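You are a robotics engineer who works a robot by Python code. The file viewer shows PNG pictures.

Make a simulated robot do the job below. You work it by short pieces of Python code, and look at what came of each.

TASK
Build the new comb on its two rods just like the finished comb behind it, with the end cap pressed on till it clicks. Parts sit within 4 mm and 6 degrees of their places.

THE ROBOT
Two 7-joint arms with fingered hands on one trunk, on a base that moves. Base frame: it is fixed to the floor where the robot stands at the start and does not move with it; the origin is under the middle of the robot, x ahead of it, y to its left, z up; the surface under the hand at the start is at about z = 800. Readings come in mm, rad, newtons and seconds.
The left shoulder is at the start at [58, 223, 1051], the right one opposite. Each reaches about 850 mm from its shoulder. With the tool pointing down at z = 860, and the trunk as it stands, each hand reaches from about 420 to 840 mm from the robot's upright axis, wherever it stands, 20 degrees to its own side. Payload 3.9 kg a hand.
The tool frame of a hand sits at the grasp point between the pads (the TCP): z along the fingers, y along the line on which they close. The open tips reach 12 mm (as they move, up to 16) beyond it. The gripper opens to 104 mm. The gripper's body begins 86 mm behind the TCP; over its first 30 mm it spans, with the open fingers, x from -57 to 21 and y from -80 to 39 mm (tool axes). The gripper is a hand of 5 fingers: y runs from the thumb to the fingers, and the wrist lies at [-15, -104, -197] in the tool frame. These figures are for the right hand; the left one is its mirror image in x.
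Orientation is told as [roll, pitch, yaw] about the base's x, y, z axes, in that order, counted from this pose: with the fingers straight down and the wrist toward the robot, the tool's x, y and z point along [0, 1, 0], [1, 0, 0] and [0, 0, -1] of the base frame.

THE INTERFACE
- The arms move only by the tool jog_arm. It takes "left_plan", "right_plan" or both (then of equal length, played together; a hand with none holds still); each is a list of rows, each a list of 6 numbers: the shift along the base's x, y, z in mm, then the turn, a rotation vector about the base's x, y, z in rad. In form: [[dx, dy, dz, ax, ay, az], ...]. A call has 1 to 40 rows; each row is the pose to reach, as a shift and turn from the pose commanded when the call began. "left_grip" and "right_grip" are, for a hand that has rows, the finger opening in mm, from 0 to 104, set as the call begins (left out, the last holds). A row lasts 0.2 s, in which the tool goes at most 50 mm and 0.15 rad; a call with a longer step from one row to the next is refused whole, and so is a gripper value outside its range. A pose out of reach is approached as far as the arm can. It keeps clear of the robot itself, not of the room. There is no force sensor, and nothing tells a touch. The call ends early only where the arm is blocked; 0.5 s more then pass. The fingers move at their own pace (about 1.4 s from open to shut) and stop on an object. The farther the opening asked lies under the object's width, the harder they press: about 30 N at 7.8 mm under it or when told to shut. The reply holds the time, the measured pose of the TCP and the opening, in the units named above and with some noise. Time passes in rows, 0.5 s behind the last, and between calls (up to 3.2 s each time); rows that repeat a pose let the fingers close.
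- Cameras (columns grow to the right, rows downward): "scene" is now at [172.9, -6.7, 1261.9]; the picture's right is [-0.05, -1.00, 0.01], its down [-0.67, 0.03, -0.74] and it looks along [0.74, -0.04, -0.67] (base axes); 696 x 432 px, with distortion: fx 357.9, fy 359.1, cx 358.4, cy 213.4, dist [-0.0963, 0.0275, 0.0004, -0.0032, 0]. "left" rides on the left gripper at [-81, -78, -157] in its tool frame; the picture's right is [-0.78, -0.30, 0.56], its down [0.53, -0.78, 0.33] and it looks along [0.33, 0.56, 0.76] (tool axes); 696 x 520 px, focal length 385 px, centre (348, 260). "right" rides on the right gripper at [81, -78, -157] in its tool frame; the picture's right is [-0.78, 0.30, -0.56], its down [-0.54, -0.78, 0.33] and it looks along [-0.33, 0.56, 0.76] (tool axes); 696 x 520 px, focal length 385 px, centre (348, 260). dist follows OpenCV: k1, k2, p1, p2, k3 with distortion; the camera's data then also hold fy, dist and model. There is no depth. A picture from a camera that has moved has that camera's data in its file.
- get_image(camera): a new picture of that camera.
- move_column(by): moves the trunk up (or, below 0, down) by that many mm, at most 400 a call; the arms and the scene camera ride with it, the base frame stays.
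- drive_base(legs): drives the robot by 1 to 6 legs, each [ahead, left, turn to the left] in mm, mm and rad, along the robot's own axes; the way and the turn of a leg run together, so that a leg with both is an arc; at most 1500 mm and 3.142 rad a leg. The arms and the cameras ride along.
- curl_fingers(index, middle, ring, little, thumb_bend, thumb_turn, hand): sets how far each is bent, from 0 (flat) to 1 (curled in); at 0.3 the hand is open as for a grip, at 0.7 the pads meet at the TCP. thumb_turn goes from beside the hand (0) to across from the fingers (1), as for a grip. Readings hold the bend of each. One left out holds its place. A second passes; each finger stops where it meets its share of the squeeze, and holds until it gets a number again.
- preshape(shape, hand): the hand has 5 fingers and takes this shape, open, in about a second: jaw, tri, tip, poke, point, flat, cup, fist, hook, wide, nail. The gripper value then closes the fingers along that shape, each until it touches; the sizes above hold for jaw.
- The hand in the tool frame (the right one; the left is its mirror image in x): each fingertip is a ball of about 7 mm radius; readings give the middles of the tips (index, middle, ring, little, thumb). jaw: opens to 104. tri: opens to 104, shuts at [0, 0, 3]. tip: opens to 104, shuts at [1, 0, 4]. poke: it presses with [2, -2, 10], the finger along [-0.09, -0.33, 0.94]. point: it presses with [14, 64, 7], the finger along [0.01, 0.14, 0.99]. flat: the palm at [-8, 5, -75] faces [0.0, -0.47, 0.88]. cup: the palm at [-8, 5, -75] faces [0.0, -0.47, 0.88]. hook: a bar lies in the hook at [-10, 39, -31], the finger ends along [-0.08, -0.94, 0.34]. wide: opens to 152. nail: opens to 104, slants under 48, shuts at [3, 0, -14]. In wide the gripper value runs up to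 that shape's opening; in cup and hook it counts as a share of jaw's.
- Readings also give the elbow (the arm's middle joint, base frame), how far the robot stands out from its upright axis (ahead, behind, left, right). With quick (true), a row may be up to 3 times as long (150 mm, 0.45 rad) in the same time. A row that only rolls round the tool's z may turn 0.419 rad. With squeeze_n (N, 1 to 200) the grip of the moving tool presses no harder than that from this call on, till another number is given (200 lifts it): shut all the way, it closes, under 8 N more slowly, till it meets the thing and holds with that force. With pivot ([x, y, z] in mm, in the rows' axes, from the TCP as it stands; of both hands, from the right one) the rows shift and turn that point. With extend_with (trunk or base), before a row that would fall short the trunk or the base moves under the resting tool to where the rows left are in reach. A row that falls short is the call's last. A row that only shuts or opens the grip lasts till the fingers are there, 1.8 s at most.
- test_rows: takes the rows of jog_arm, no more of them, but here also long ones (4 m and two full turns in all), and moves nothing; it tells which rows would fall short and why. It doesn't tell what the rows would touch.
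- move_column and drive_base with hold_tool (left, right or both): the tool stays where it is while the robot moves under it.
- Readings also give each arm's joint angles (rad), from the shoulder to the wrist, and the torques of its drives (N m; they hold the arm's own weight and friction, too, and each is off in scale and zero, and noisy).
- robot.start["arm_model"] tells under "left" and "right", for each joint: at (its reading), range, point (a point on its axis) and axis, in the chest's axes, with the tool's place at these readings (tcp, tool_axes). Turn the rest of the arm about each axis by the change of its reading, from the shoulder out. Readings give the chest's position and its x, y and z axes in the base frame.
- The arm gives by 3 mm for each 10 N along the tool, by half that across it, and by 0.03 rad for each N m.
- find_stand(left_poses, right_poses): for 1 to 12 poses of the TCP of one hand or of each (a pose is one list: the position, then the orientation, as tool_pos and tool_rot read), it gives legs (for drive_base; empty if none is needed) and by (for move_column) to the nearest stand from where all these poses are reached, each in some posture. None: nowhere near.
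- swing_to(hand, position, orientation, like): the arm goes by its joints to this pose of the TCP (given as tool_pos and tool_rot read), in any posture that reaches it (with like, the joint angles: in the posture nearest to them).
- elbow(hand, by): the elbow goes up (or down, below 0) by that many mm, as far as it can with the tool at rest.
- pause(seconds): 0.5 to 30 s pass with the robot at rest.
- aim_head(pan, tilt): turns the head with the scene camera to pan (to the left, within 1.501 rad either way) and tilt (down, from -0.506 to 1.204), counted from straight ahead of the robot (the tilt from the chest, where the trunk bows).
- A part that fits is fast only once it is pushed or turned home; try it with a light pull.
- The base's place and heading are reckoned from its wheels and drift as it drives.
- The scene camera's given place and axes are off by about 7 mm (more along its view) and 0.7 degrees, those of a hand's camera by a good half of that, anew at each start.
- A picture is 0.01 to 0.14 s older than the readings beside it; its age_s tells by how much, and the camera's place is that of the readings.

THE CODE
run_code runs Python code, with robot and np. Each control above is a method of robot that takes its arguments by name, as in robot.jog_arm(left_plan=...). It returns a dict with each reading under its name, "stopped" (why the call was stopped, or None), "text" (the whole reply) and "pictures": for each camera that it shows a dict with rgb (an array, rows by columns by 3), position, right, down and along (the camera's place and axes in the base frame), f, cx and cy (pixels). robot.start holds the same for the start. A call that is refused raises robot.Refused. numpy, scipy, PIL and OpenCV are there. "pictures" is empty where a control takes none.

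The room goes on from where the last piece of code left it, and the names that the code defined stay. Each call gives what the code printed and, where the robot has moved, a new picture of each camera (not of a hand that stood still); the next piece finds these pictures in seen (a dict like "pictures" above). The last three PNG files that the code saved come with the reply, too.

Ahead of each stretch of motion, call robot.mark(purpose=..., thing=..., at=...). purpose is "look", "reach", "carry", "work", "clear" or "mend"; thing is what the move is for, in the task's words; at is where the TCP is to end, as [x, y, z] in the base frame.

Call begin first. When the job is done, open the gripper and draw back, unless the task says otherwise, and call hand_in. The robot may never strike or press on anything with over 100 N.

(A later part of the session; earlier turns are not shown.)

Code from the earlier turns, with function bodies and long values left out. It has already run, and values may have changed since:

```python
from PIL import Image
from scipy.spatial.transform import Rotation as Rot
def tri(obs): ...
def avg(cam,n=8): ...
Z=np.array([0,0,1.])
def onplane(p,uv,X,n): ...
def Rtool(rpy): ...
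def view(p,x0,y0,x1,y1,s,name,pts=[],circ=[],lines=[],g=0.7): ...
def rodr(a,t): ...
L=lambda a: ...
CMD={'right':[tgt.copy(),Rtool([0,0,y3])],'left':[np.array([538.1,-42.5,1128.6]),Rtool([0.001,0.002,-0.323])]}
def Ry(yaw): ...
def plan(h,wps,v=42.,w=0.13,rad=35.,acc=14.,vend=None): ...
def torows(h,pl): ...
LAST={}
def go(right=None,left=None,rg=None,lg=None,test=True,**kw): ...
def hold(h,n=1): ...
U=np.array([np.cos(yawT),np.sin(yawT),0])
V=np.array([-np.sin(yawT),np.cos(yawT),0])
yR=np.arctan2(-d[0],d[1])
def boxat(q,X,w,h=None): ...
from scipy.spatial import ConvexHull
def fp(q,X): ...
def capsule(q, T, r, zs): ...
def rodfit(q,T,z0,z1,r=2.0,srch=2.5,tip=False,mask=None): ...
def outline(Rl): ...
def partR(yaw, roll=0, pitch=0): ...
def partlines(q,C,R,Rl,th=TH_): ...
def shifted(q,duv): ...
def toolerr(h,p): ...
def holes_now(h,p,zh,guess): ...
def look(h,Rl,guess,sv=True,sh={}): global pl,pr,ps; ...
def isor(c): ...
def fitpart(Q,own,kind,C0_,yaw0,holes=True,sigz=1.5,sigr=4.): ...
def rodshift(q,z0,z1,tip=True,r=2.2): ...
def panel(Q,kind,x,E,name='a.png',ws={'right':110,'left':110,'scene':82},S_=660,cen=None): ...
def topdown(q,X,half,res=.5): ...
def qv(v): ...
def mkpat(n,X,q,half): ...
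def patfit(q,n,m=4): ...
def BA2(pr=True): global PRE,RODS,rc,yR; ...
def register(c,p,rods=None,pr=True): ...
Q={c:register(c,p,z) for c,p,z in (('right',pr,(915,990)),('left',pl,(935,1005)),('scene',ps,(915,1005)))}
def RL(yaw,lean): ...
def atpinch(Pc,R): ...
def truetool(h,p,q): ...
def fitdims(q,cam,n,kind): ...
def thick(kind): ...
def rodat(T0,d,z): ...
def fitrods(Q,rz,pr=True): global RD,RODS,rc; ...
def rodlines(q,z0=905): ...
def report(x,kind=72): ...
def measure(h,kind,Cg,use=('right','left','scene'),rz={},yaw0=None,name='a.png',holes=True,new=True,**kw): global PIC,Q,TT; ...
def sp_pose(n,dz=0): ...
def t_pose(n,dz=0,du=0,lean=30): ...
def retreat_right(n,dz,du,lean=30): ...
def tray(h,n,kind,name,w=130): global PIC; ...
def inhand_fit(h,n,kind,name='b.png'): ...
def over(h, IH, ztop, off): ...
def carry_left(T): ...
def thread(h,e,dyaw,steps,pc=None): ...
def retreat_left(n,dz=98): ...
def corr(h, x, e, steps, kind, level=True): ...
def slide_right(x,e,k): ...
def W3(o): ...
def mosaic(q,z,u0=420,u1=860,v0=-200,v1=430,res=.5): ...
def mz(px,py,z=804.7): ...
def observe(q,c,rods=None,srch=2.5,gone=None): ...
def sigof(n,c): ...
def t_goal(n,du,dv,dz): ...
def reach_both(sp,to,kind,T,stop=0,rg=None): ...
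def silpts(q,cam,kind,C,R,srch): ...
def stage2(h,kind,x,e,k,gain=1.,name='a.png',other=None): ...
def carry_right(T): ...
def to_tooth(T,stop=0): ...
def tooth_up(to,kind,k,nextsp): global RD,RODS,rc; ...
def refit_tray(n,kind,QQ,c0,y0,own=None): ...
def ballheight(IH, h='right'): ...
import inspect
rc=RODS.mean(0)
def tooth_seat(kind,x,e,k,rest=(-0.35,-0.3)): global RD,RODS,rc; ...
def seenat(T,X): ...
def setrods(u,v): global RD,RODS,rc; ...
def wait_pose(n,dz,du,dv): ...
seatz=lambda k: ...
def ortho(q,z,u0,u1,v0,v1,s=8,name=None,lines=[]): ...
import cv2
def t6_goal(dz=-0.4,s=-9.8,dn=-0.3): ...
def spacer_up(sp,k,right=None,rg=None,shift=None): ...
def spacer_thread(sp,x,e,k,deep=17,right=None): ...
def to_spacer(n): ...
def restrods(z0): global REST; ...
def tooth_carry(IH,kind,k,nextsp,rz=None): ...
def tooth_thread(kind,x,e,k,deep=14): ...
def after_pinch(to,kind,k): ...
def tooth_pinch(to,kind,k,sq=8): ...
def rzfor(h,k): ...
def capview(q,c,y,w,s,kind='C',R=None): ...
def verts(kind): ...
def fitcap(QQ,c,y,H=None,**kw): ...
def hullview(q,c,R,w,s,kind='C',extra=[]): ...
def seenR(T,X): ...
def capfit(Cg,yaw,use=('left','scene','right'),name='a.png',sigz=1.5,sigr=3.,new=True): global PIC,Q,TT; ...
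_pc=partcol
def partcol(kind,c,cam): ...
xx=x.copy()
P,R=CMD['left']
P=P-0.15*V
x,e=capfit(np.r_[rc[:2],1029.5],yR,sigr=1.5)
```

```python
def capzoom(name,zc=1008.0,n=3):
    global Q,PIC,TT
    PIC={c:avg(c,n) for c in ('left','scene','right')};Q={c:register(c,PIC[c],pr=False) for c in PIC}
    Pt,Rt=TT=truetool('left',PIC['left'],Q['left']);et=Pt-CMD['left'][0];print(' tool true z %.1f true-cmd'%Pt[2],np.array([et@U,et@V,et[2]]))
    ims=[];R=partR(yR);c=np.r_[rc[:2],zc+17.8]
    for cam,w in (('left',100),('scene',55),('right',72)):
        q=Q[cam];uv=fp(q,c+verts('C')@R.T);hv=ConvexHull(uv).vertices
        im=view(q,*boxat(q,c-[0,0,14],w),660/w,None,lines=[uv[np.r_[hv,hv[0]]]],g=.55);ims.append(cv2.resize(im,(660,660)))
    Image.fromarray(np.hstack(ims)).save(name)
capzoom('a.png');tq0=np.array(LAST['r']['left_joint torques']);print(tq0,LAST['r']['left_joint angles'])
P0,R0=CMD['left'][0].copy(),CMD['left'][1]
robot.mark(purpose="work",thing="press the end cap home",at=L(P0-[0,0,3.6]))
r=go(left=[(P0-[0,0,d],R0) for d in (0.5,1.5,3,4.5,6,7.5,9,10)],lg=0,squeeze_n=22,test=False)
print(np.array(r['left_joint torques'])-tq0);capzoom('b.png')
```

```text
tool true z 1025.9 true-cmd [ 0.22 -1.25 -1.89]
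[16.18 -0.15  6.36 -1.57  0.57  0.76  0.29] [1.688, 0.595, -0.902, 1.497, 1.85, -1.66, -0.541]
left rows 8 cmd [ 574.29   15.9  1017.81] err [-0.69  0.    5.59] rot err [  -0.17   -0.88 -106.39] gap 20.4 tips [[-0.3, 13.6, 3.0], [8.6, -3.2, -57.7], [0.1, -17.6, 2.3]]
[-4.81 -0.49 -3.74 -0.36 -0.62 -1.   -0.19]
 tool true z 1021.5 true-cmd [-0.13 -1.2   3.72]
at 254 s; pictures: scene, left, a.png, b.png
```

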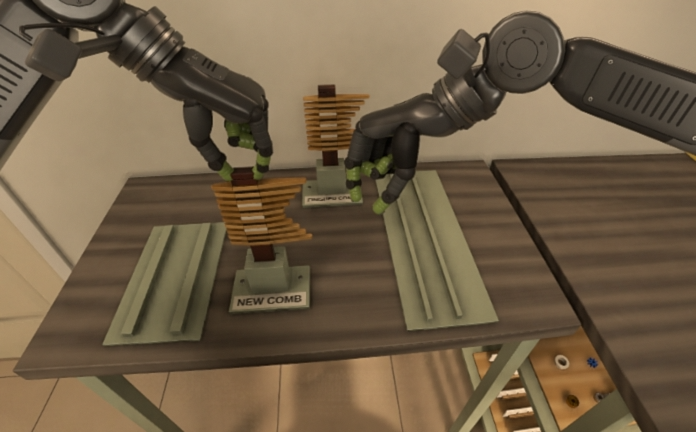

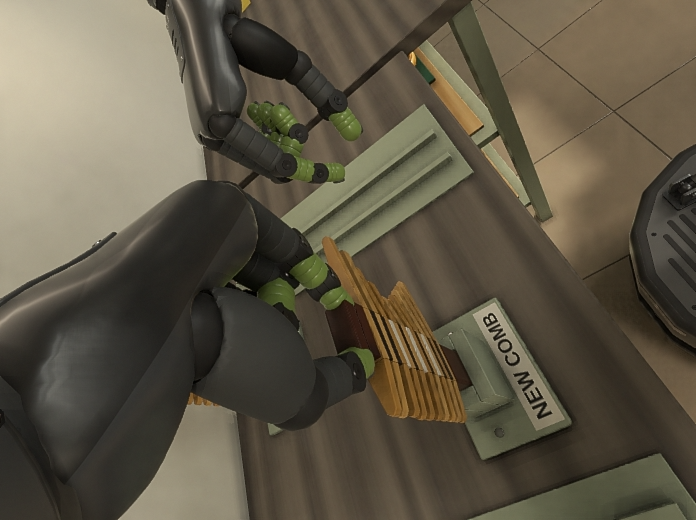

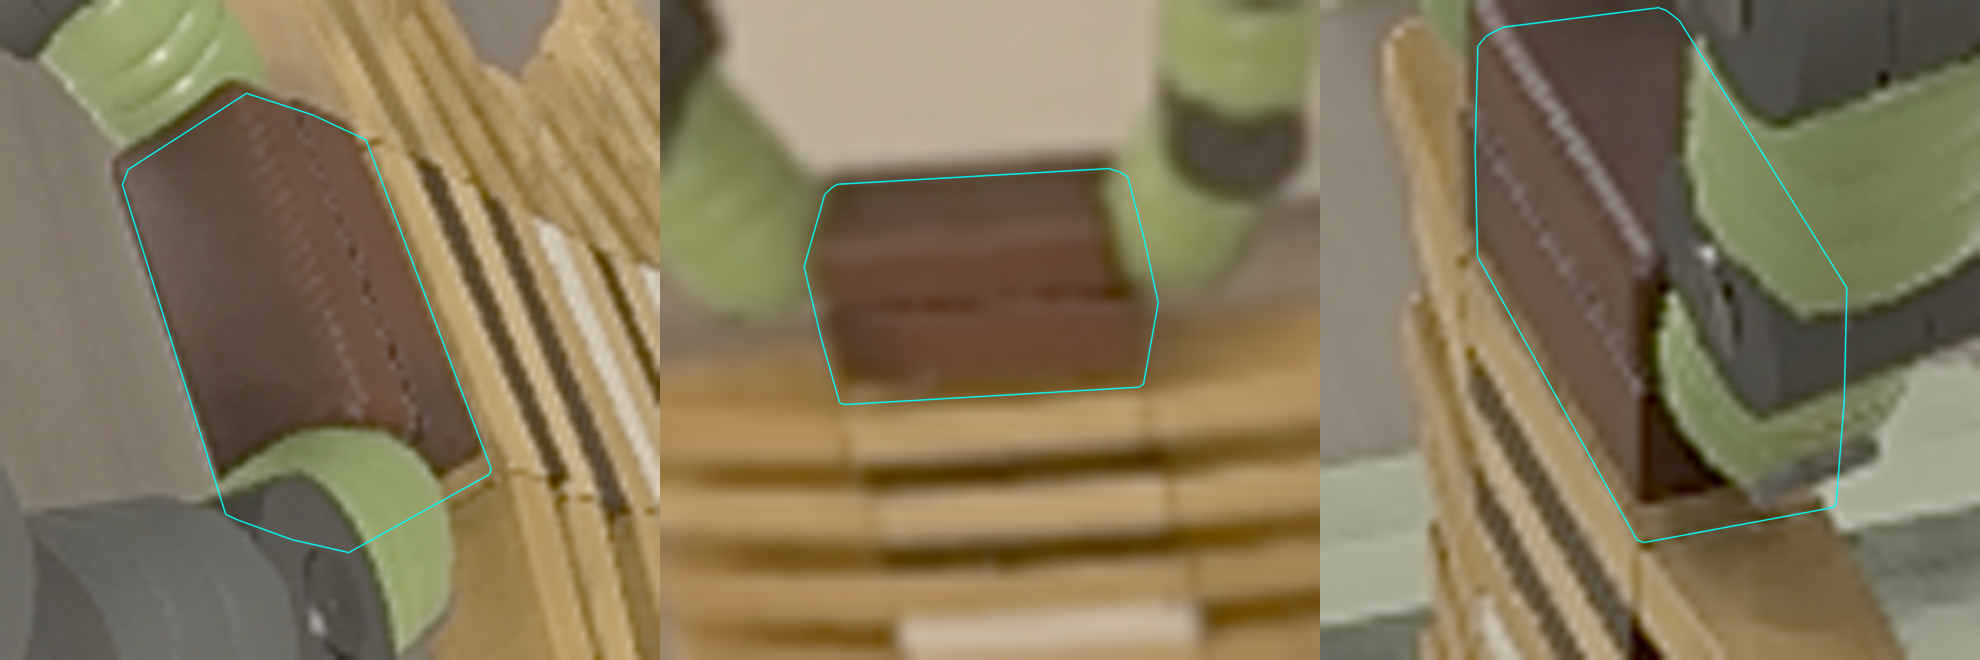

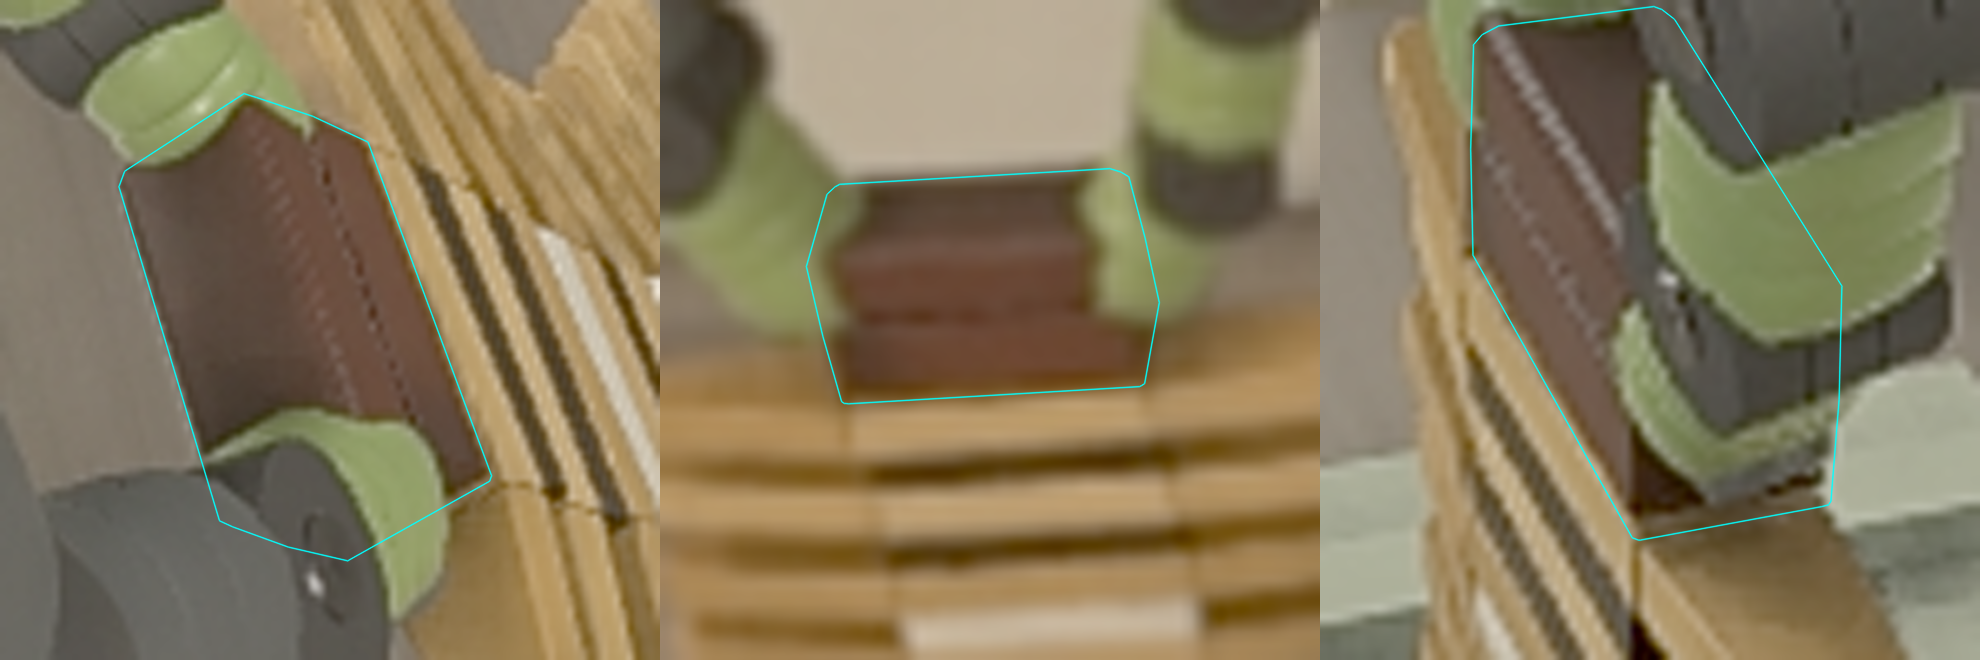

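```python
PL0,RL0=P0.copy(),R0.copy()
R0=np.array([[0,1,0],[1,0,0],[0,0,-1.]])
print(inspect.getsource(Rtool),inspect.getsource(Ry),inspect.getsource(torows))
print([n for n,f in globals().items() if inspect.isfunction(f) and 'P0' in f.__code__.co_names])
print(np.degrees(Rot.from_matrix(Rtool(r['left_tool_rot'])@CMD['left'][1].T).as_rotvec()))
am=robot.start['arm_model']['left'];print(am);print(r['chest position'],r['chest axes'])
```

```text
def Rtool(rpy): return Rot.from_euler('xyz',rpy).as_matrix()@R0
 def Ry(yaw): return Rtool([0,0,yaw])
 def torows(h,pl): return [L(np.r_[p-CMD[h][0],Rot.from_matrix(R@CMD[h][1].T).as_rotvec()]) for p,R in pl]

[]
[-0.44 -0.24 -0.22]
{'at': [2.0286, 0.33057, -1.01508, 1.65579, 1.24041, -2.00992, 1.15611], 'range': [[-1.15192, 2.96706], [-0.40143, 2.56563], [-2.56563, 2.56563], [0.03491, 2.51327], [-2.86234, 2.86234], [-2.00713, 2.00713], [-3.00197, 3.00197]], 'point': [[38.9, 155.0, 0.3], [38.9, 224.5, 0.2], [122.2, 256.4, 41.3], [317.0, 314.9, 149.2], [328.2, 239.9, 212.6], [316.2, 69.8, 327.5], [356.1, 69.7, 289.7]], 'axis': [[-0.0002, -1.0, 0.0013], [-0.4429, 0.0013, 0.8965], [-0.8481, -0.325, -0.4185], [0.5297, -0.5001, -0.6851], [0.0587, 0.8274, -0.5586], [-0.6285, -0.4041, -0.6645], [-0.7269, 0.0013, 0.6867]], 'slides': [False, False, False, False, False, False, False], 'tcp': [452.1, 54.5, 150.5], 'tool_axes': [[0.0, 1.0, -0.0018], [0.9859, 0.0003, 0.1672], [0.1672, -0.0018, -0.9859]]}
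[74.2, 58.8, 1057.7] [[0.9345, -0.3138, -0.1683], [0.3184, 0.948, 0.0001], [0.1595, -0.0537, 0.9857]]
at 254 s; pictures: none, as the robot has not moved
```

```python
def jac(r):
    q=np.array(r['left_joint angles']);pts=np.array(am['point']);ax=np.array(am['axis']);t=np.array(am['tcp'])
    for i in range(7):
        Rm=Rot.from_rotvec(ax[i]*(q[i]-am['at'][i])).as_matrix()
        pts[i+1:]=(pts[i+1:]-pts[i])@Rm.T+pts[i];ax[i+1:]=ax[i+1:]@Rm.T;t=Rm@(t-pts[i])+pts[i]
    A=np.array(r['chest axes']).T
    return A@np.cross(ax,t-pts).T/1000,A@t+r['chest position']
def force(r):
    J,t=jac(r);d=np.array(r['left_joint torques'])-tq0
    F=np.linalg.lstsq(J.T,d,rcond=None)[0];print('force by hand uvz',np.round([F@U,F@V,F[2]],1),'z only %.1f'%(J[2]@d/(J[2]@J[2])));return F
print(jac(r)[1],r['left_tool_pos']);force(r)
```

```text
[ 571.96   15.54 1024.84] [573.6, 15.9, 1023.4]
force by hand uvz [  0.6  -1.  -10.9] z only -10.8
at 254 s; pictures: none, as the robot has not moved
```

```python
r=go(left=[(PL0-[0,0,d],RL0) for d in (11.2,12.5,13.8,15)],test=False)
force(r);capzoom('b.png')
```

```text
left rows 4 cmd [ 574.29   15.9  1012.81] err [-1.79 -1.3   4.49] rot err [-0.32 -0.22 -0.22] gap 19.9 tips [[-1.6, 16.1, 4.0], [7.8, -3.9, -57.0], [-1.2, -18.5, 2.6]]
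force by hand uvz [-1.1 -0.4 -9.7] z only -9.8
 tool true z 1016.9 true-cmd [-0.31 -1.29  4.1 ]
at 256 s; pictures: scene, left, b.png
```

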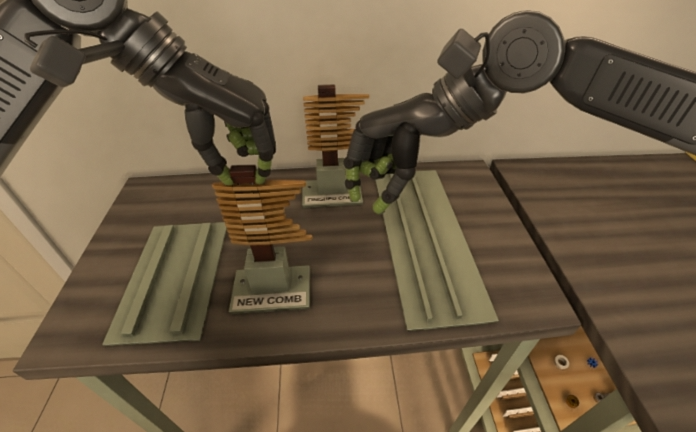

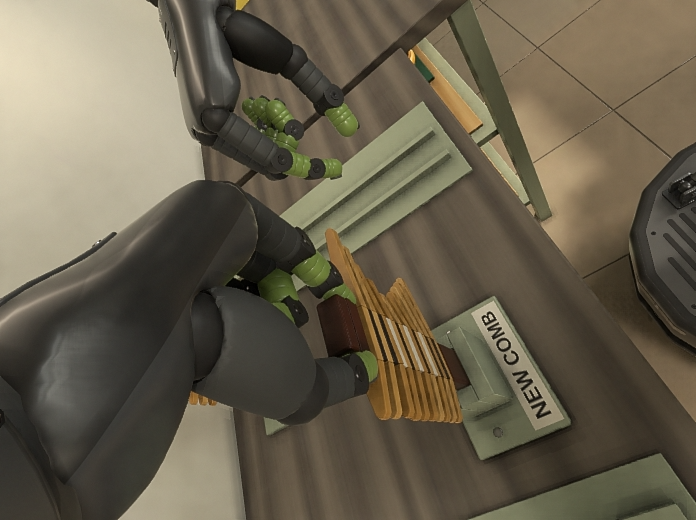

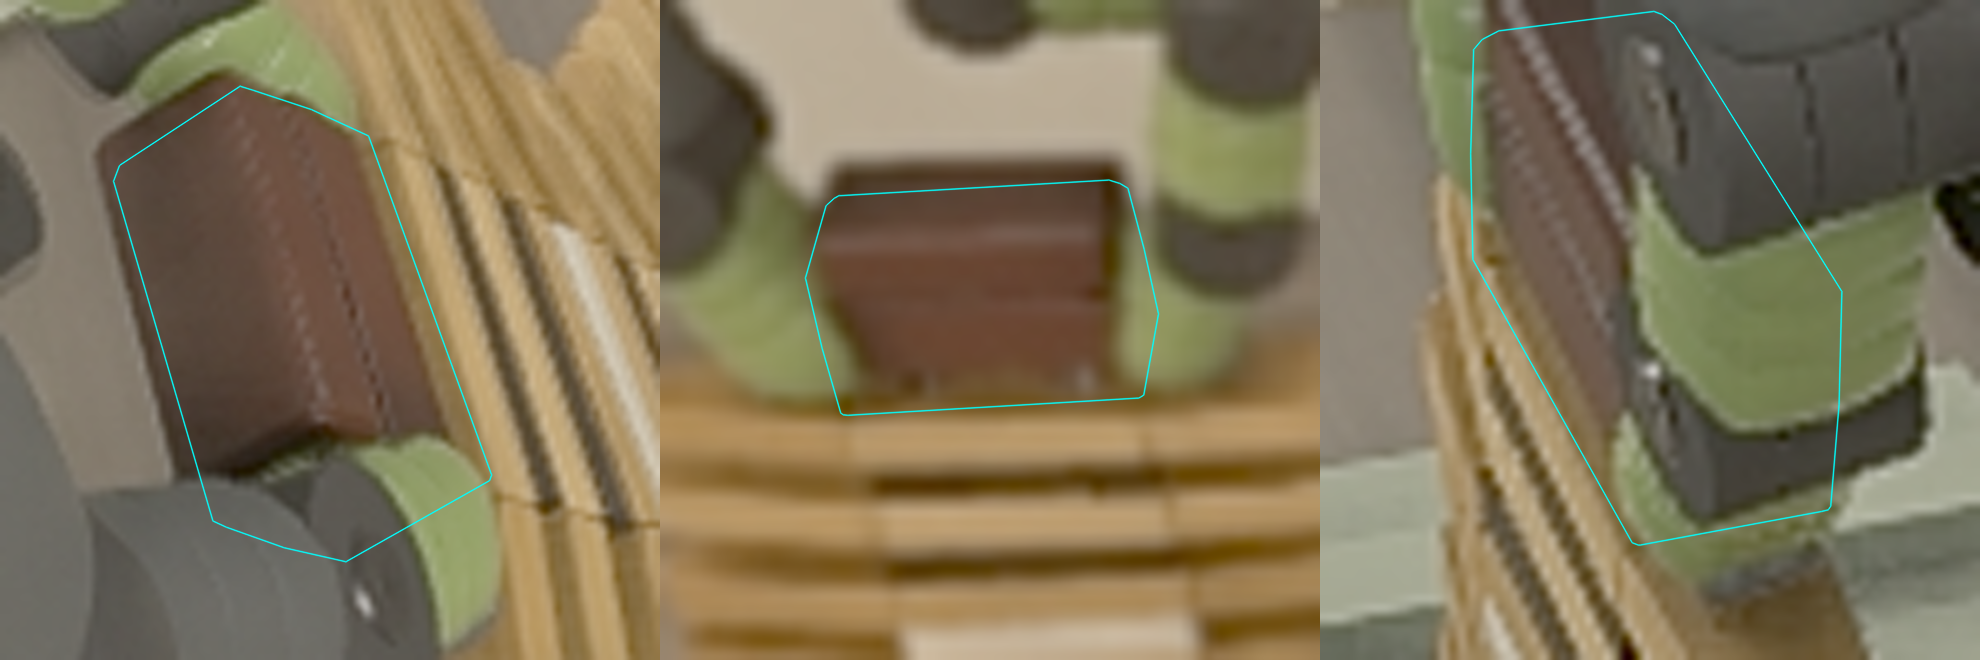

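```python
PU=np.r_[PL0[:2],1047.]
robot.mark(purpose="mend",thing="end cap: let go, to press it from above",at=L(PU))
r=go(left=[(np.r_[PL0[:2],z],RL0) for z in (1016,1019,1024,1033,1042,1047)],lg=38,test=False)
force(r);capzoom('b.png')
```

```text
left rows 6 cmd [ 574.29   15.9  1047.  ] err [-2.49 -1.2  -1.5 ] rot err [ 0.01 -0.14 -0.17] gap 37.2 tips [[0.1, 26.1, 4.0], [8.6, -2.8, -46.8], [0.3, -26.3, 3.2]]
force by hand uvz [ 1.3 -0.9  0.6] z only 0.7
 tool true z 1045.8 true-cmd [-1.23 -1.21 -1.23]
at 257 s; pictures: scene, left, b.png
```

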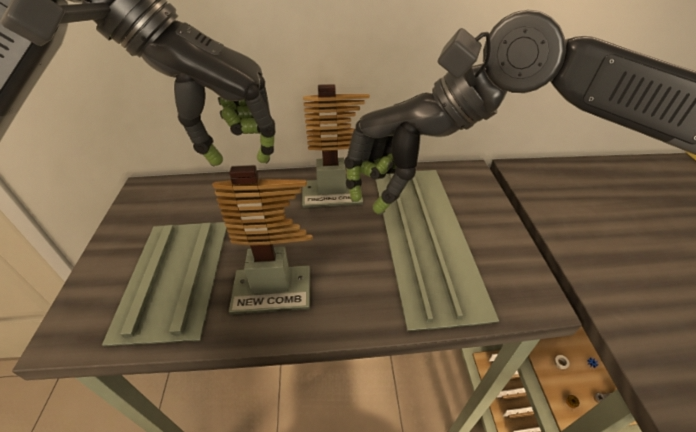

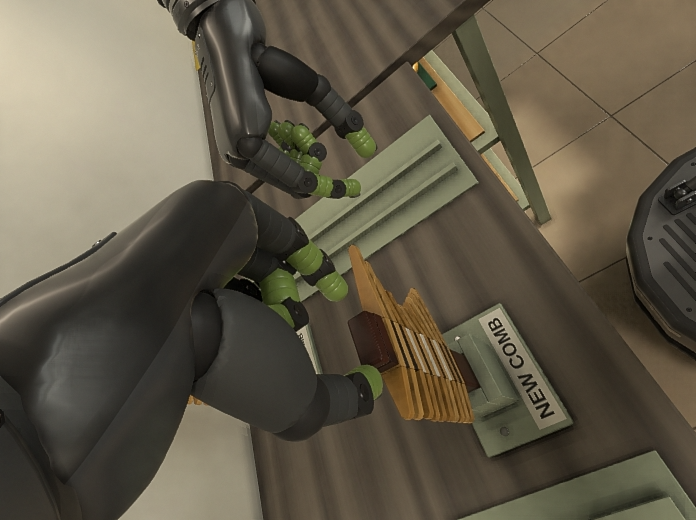

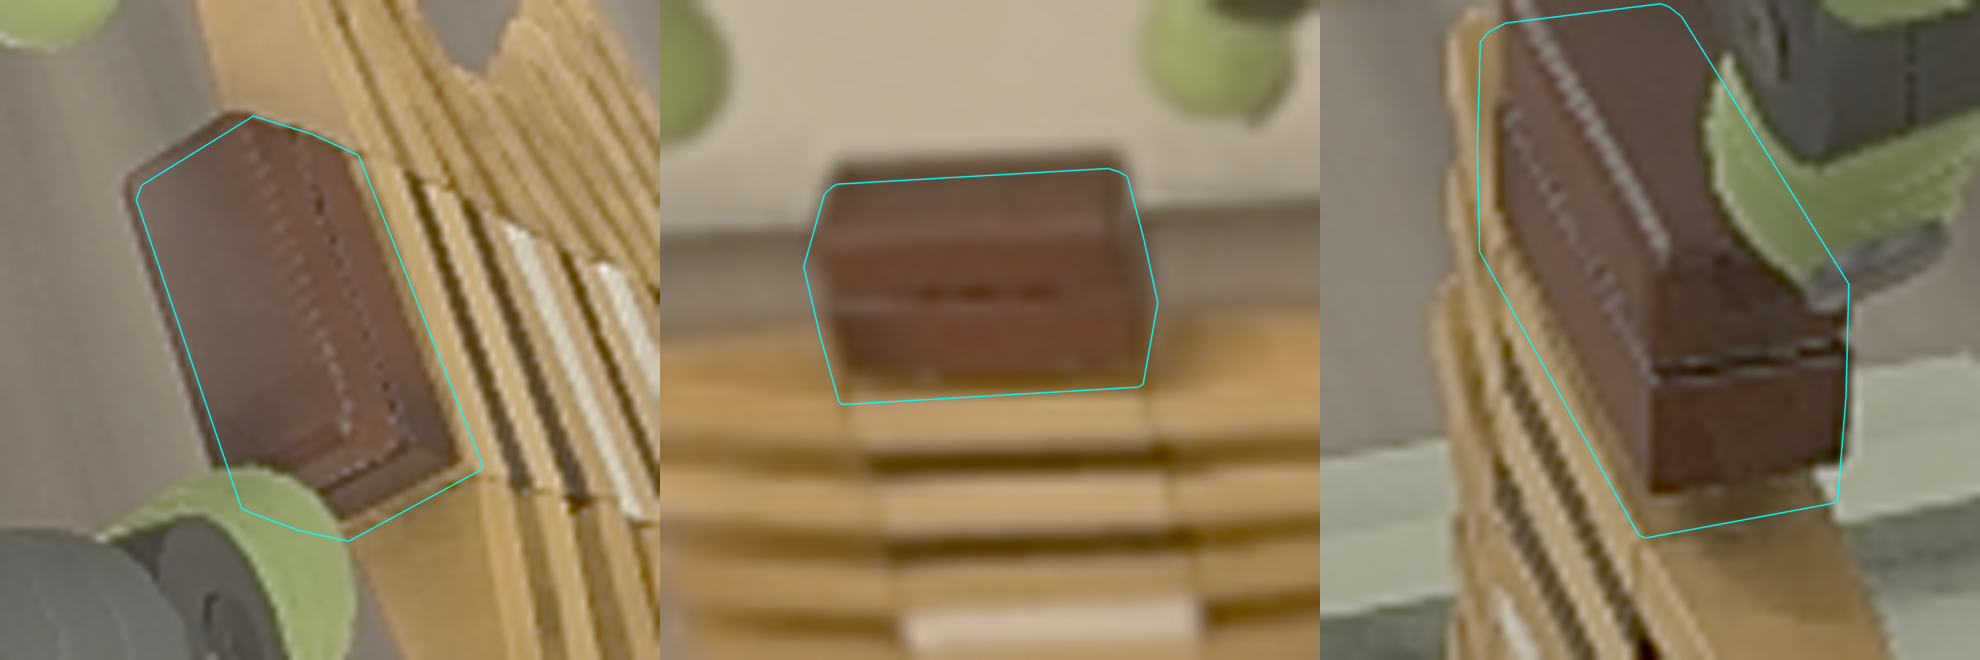

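```python
tq0=np.array(r['left_joint torques'])*.5+tq0*.5
PX=PL0[:2]+0.4*U[:2]+0.2*V[:2]
robot.mark(purpose="work",thing="press the end cap till it clicks",at=L(np.r_[PX,1036]))
r=go(left=hold('left'),lg=0,squeeze_n=30,test=False)
r=go(left=[(np.r_[PX,z],RL0) for z in (1044,1041,1038.5,1036,1033.5,1031,1029,1027.5)],test=False)
force(r);capzoom('b.png')
```

```text
left rows 1 cmd [ 574.29   15.9  1047.  ] err [-2.29 -1.1  -1.5 ] rot err [ 0.01 -0.14 -0.17] gap 0.0 tips [[-2.2, 3.9, 4.1], [9.3, -3.3, -46.6], [-0.3, -7.8, 3.7]]
left rows 8 cmd [ 574.73   15.98 1027.5 ] err [-0.93 -0.68  5.8 ] rot err [-0.53 -0.34 -0.34] gap 0.0 tips [[-3.9, -8.6, -1.3], [9.0, -3.6, -53.4], [6.6, 6.5, -2.3]]
force by hand uvz [ -0.9   2.  -14. ] z only -14.2
 tool true z 1033.2 true-cmd [-0.83 -1.82  5.75]
at 261 s; pictures: scene, left, b.png
```

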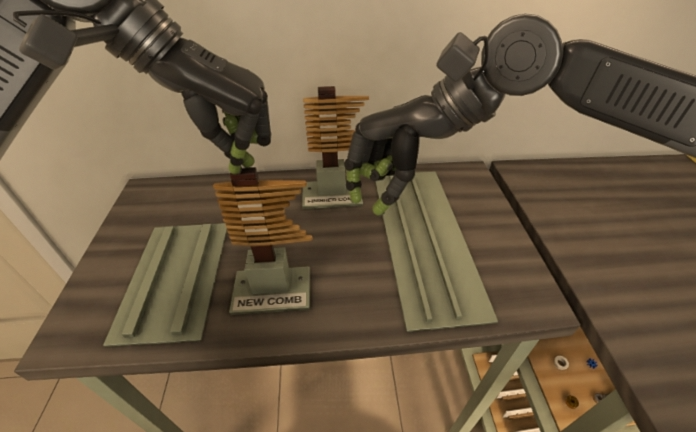

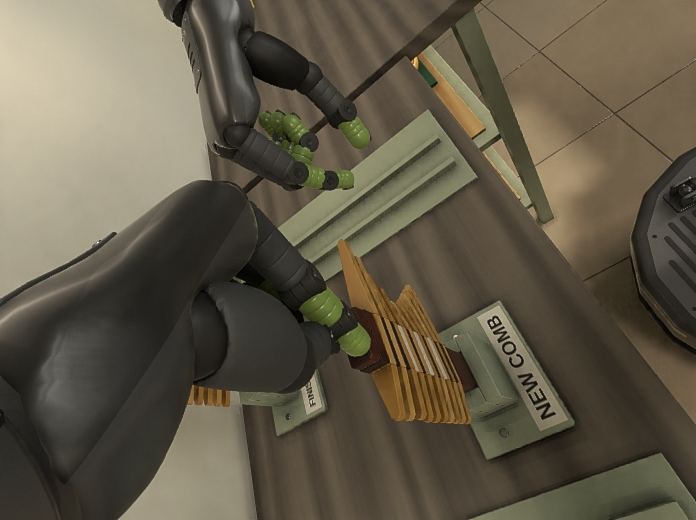

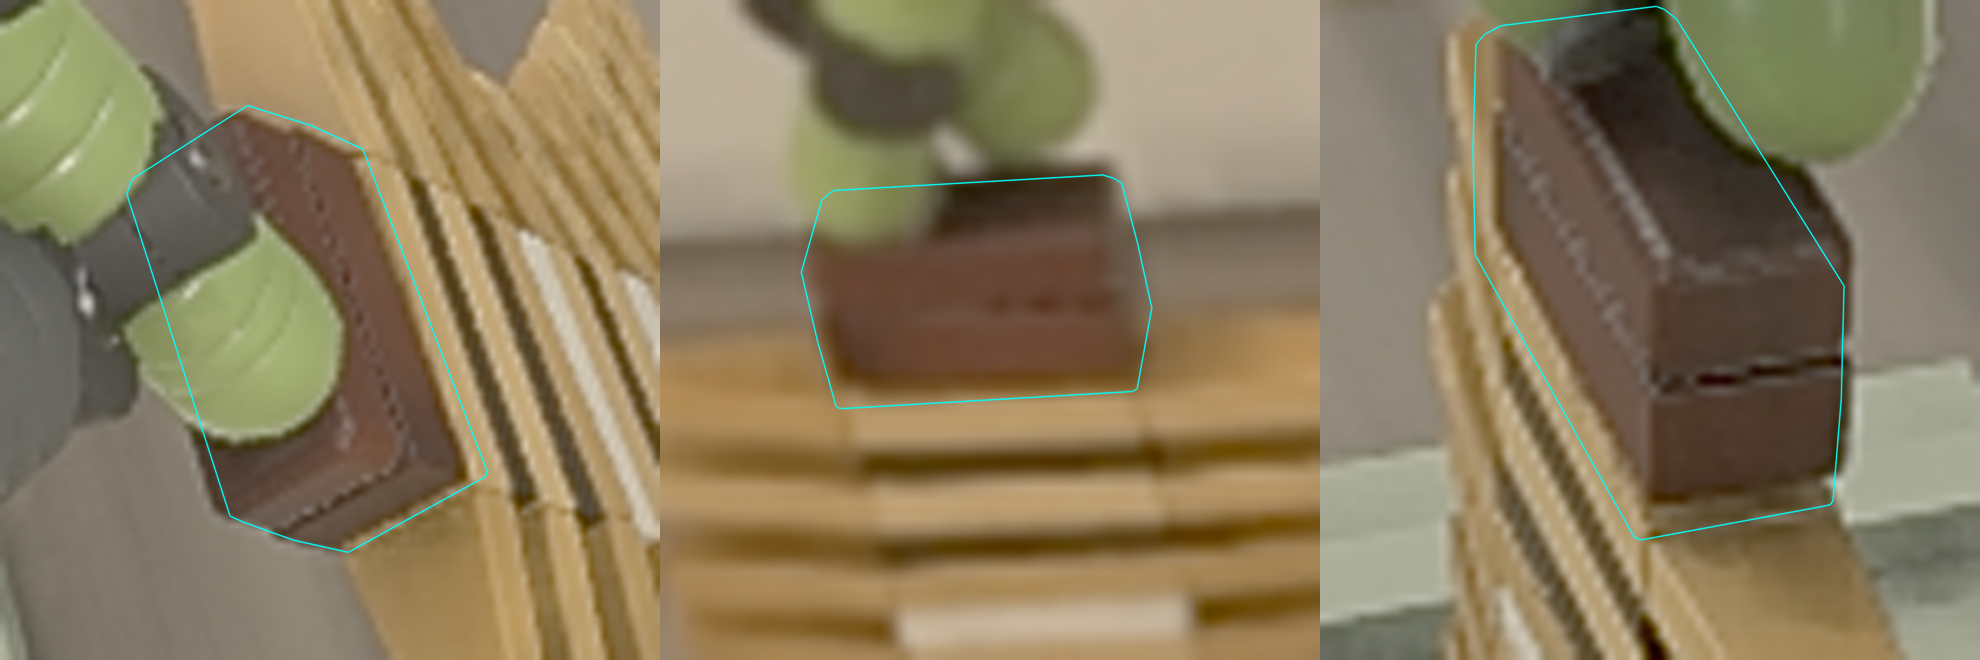

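```python
f_=np.array([.09,-.33,.94]);f_/=np.linalg.norm(f_);a_=RL0@f_;ax_=np.cross(a_,-Z)
RK=rodr(ax_/np.linalg.norm(ax_),np.arcsin(np.linalg.norm(ax_)))@RL0;PK=np.array([-2,-2,10.])
def poke(z,du=0.,dv=0.): return (np.r_[rc[:2],z]+du*U+dv*V-RK@PK-W3([-0.3,-1.3,-1.3]),RK)
P,R=CMD['left'];T=poke(1048,0.5)
robot.mark(purpose="mend",thing="end cap: change to one pressing finger",at=L(T[0]))
r=go(left=plan('left',[(P+[0,0,20],R),T],rad=6,v=22,acc=8,w=0.1),squeeze_n=200)
r=robot.preshape(shape='poke',hand='left');LAST['r']=r;print(r['left_fingertips'],r['left_bend'],r['left_tool_pos'],r['stopped'])
capzoom('b.png')
```

```text
left rows 7 cmd [ 579.1    16.96 1059.18] err [-0.8   0.34 -0.88] rot err [-0.4  -0.42 -0.1 ] gap 0.0 tips [[-4.7, -6.9, -0.6], [8.4, -4.1, -48.4], [6.7, 1.7, -0.3]]
[[-2.5, 0.9, 3.0], [9.4, -2.5, -41.3], [24.9, -6.6, -48.7], [38.2, -8.5, -56.9], [-13.5, 2.4, -37.4]] [0.71, 0.9, 0.91, 0.93, 1.0, 0.88] [578.6, 17.5, 1058.0] None
 tool true z 1058.4 true-cmd [-0.81 -0.34 -0.77]
at 265 s; pictures: scene, left, b.png
```

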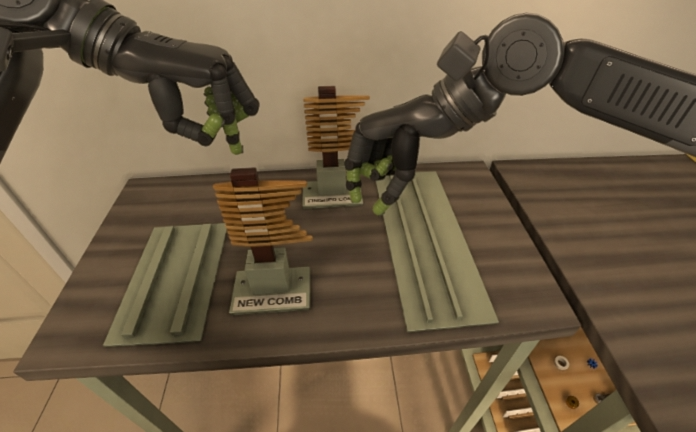

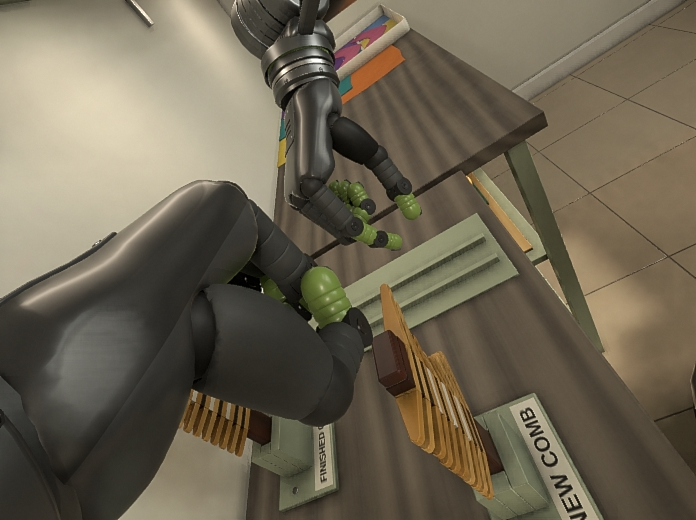

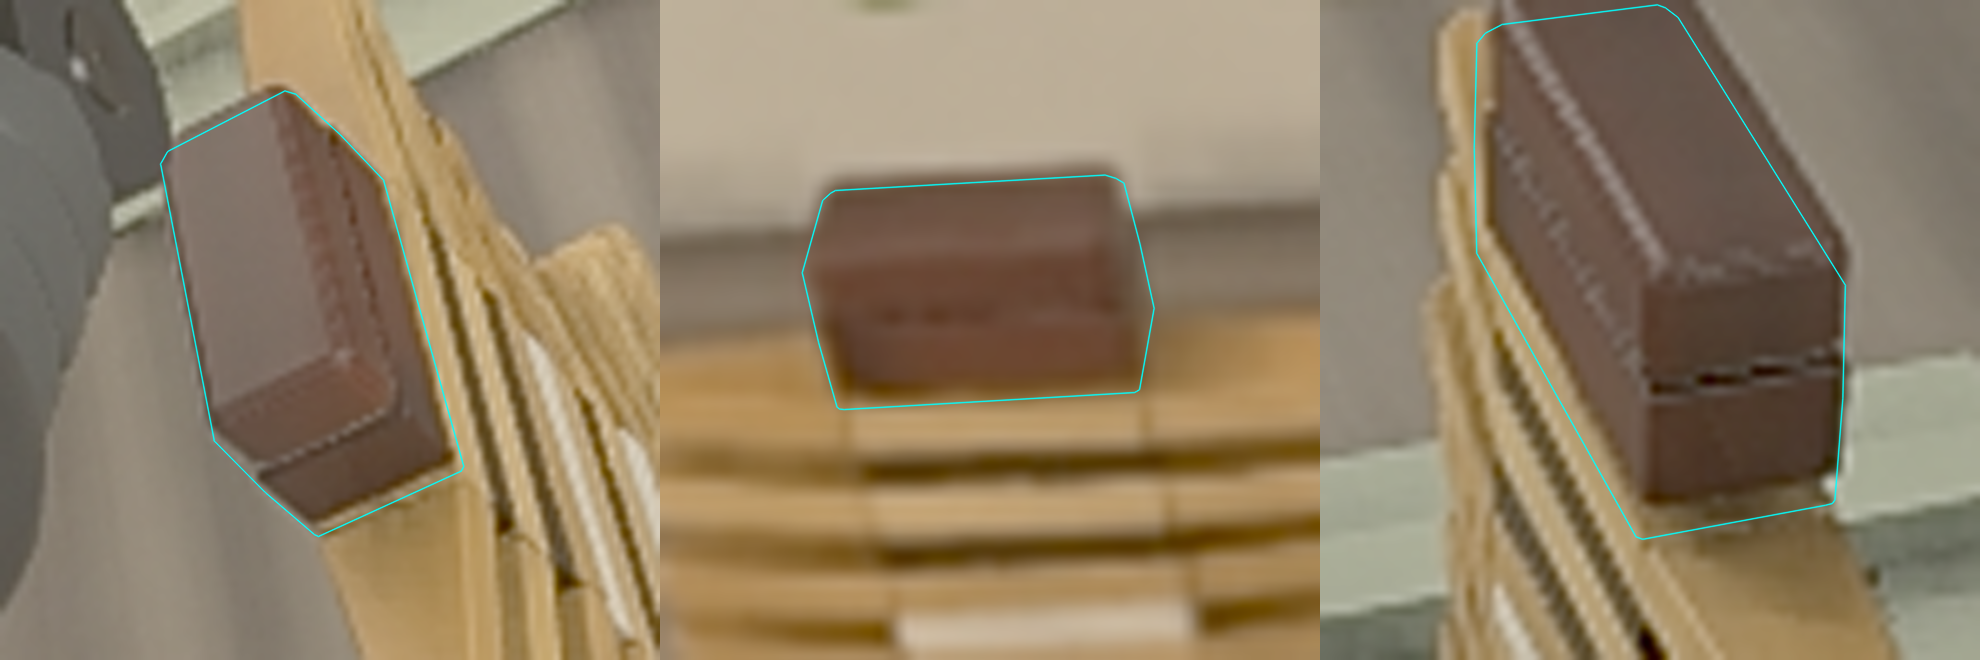

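```python
PK=np.array([-2.3,0.9,3.0]);tq0=np.array(r['left_joint torques'])
def poke(z,du=0.6,dv=-0.3): return (np.r_[rc[:2],z+7]+du*U+dv*V-RK@PK-W3([-0.6,-0.8,-1.0]),RK)
print(poke(1028.5)[0],CMD['left'][0])
robot.mark(purpose="work",thing="press the end cap till it clicks",at=L(poke(1025.8)[0]))
r=go(left=[poke(z) for z in (1042,1034,1030,1027,1024,1021.5,1019,1017,1015.5)],test=False)
force(r);print(r['left_bend']);capzoom('b.png')
```

```text
[ 579.02   16.59 1038.82] [ 579.1    16.96 1059.18]
left rows 9 cmd [ 579.02   16.59 1025.82] err [0.38 0.11 8.88] rot err [-1.1  -0.17  0.06] gap 0.0 tips [[-1.1, 2.0, 2.8], [8.0, -4.9, -47.1], [-6.7, -3.1, -41.1]]
force by hand uvz [  0.9  -1.7 -16.9] z only -16.9
[0.71, 0.93, 0.95, 0.96, 1.0, 1.0]
 tool true z 1034.5 true-cmd [-0.42 -0.08  8.64]
at 267 s; pictures: scene, left, b.png
```

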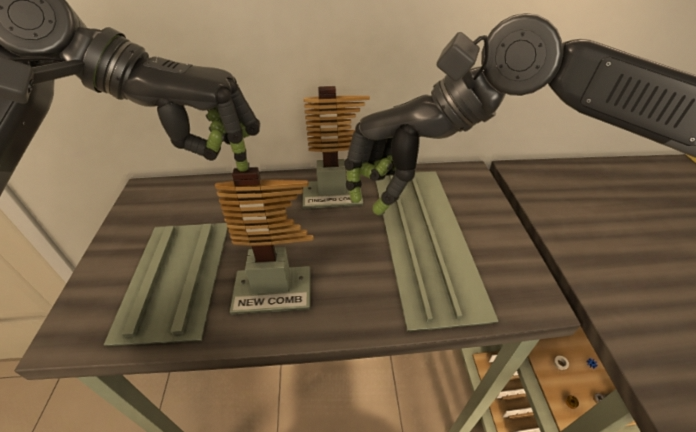

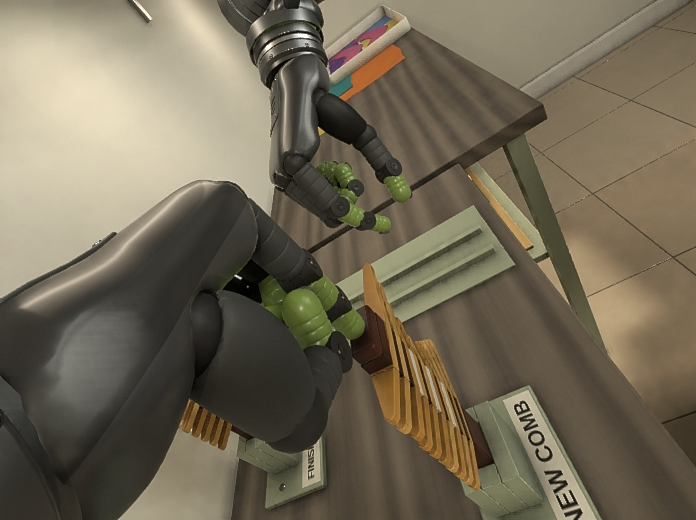

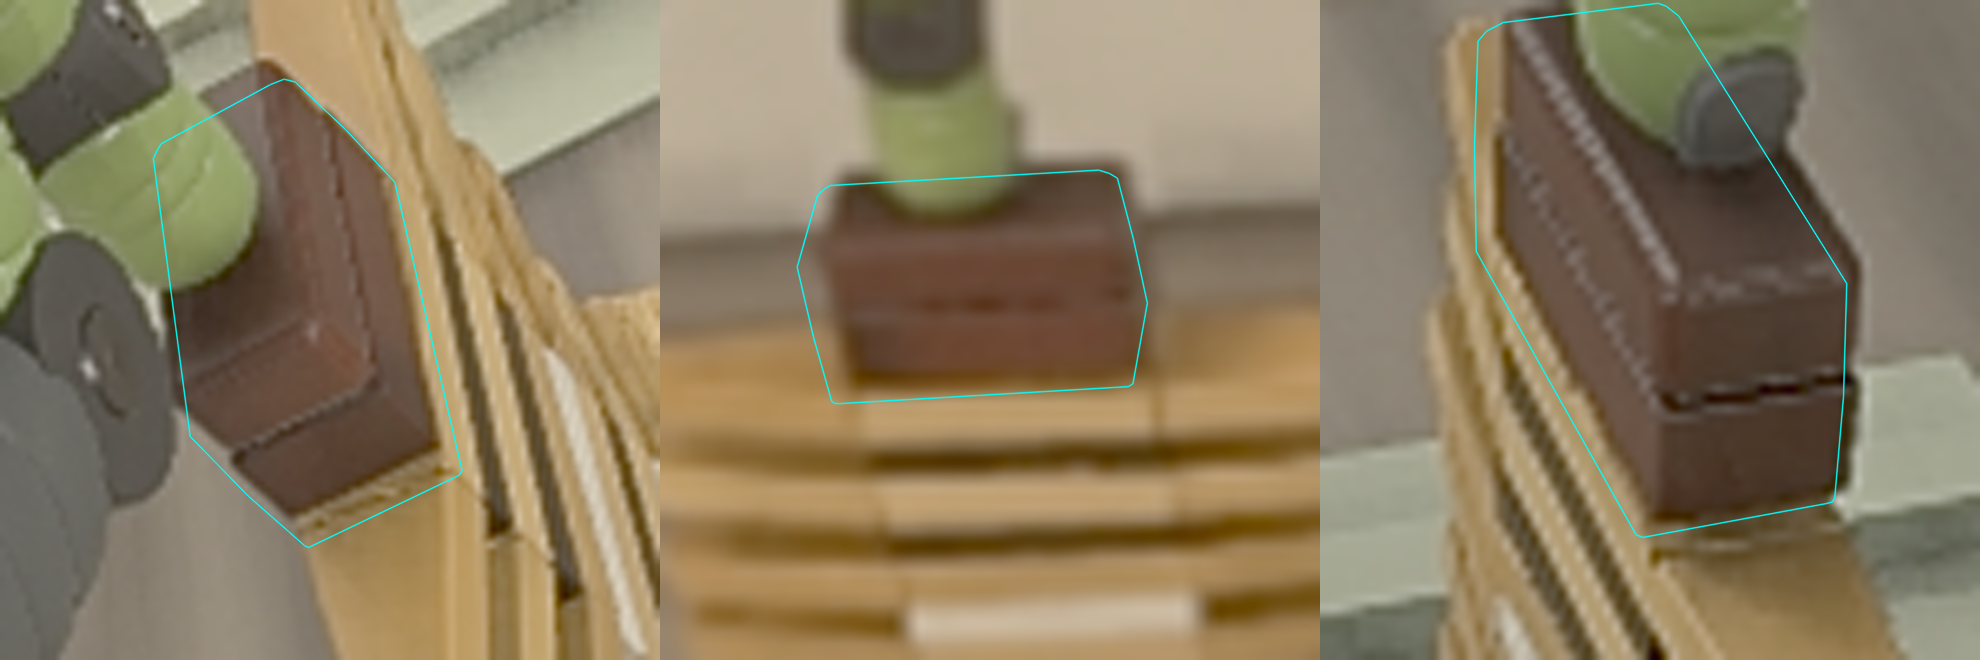

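```python
QP=dict(Q)
ims=[]
q=QP['right']
ims.append(view(q,235,45,335,145,8,None,g=.55));ims.append(view(q,585,105,685,205,8,None,g=.55))
Image.fromarray(np.hstack(ims)).save('a.png')
q=QP['scene']
Image.fromarray(np.hstack([view(q,205,155,325,275,7,None,g=.6),view(q,275,70,395,190,7,None,g=.6)])).save('b.png')
q=QP['left'];view(q,320,270,440,390,8,'c.png',g=.55);
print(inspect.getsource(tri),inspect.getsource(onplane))
```

```text
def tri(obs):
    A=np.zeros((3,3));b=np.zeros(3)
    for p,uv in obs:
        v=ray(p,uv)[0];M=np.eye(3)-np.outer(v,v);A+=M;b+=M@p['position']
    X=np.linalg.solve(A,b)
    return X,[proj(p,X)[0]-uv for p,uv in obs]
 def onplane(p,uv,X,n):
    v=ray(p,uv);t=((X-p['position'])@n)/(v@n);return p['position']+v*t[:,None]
at 267 s; pictures: a.png, b.png, c.png
```

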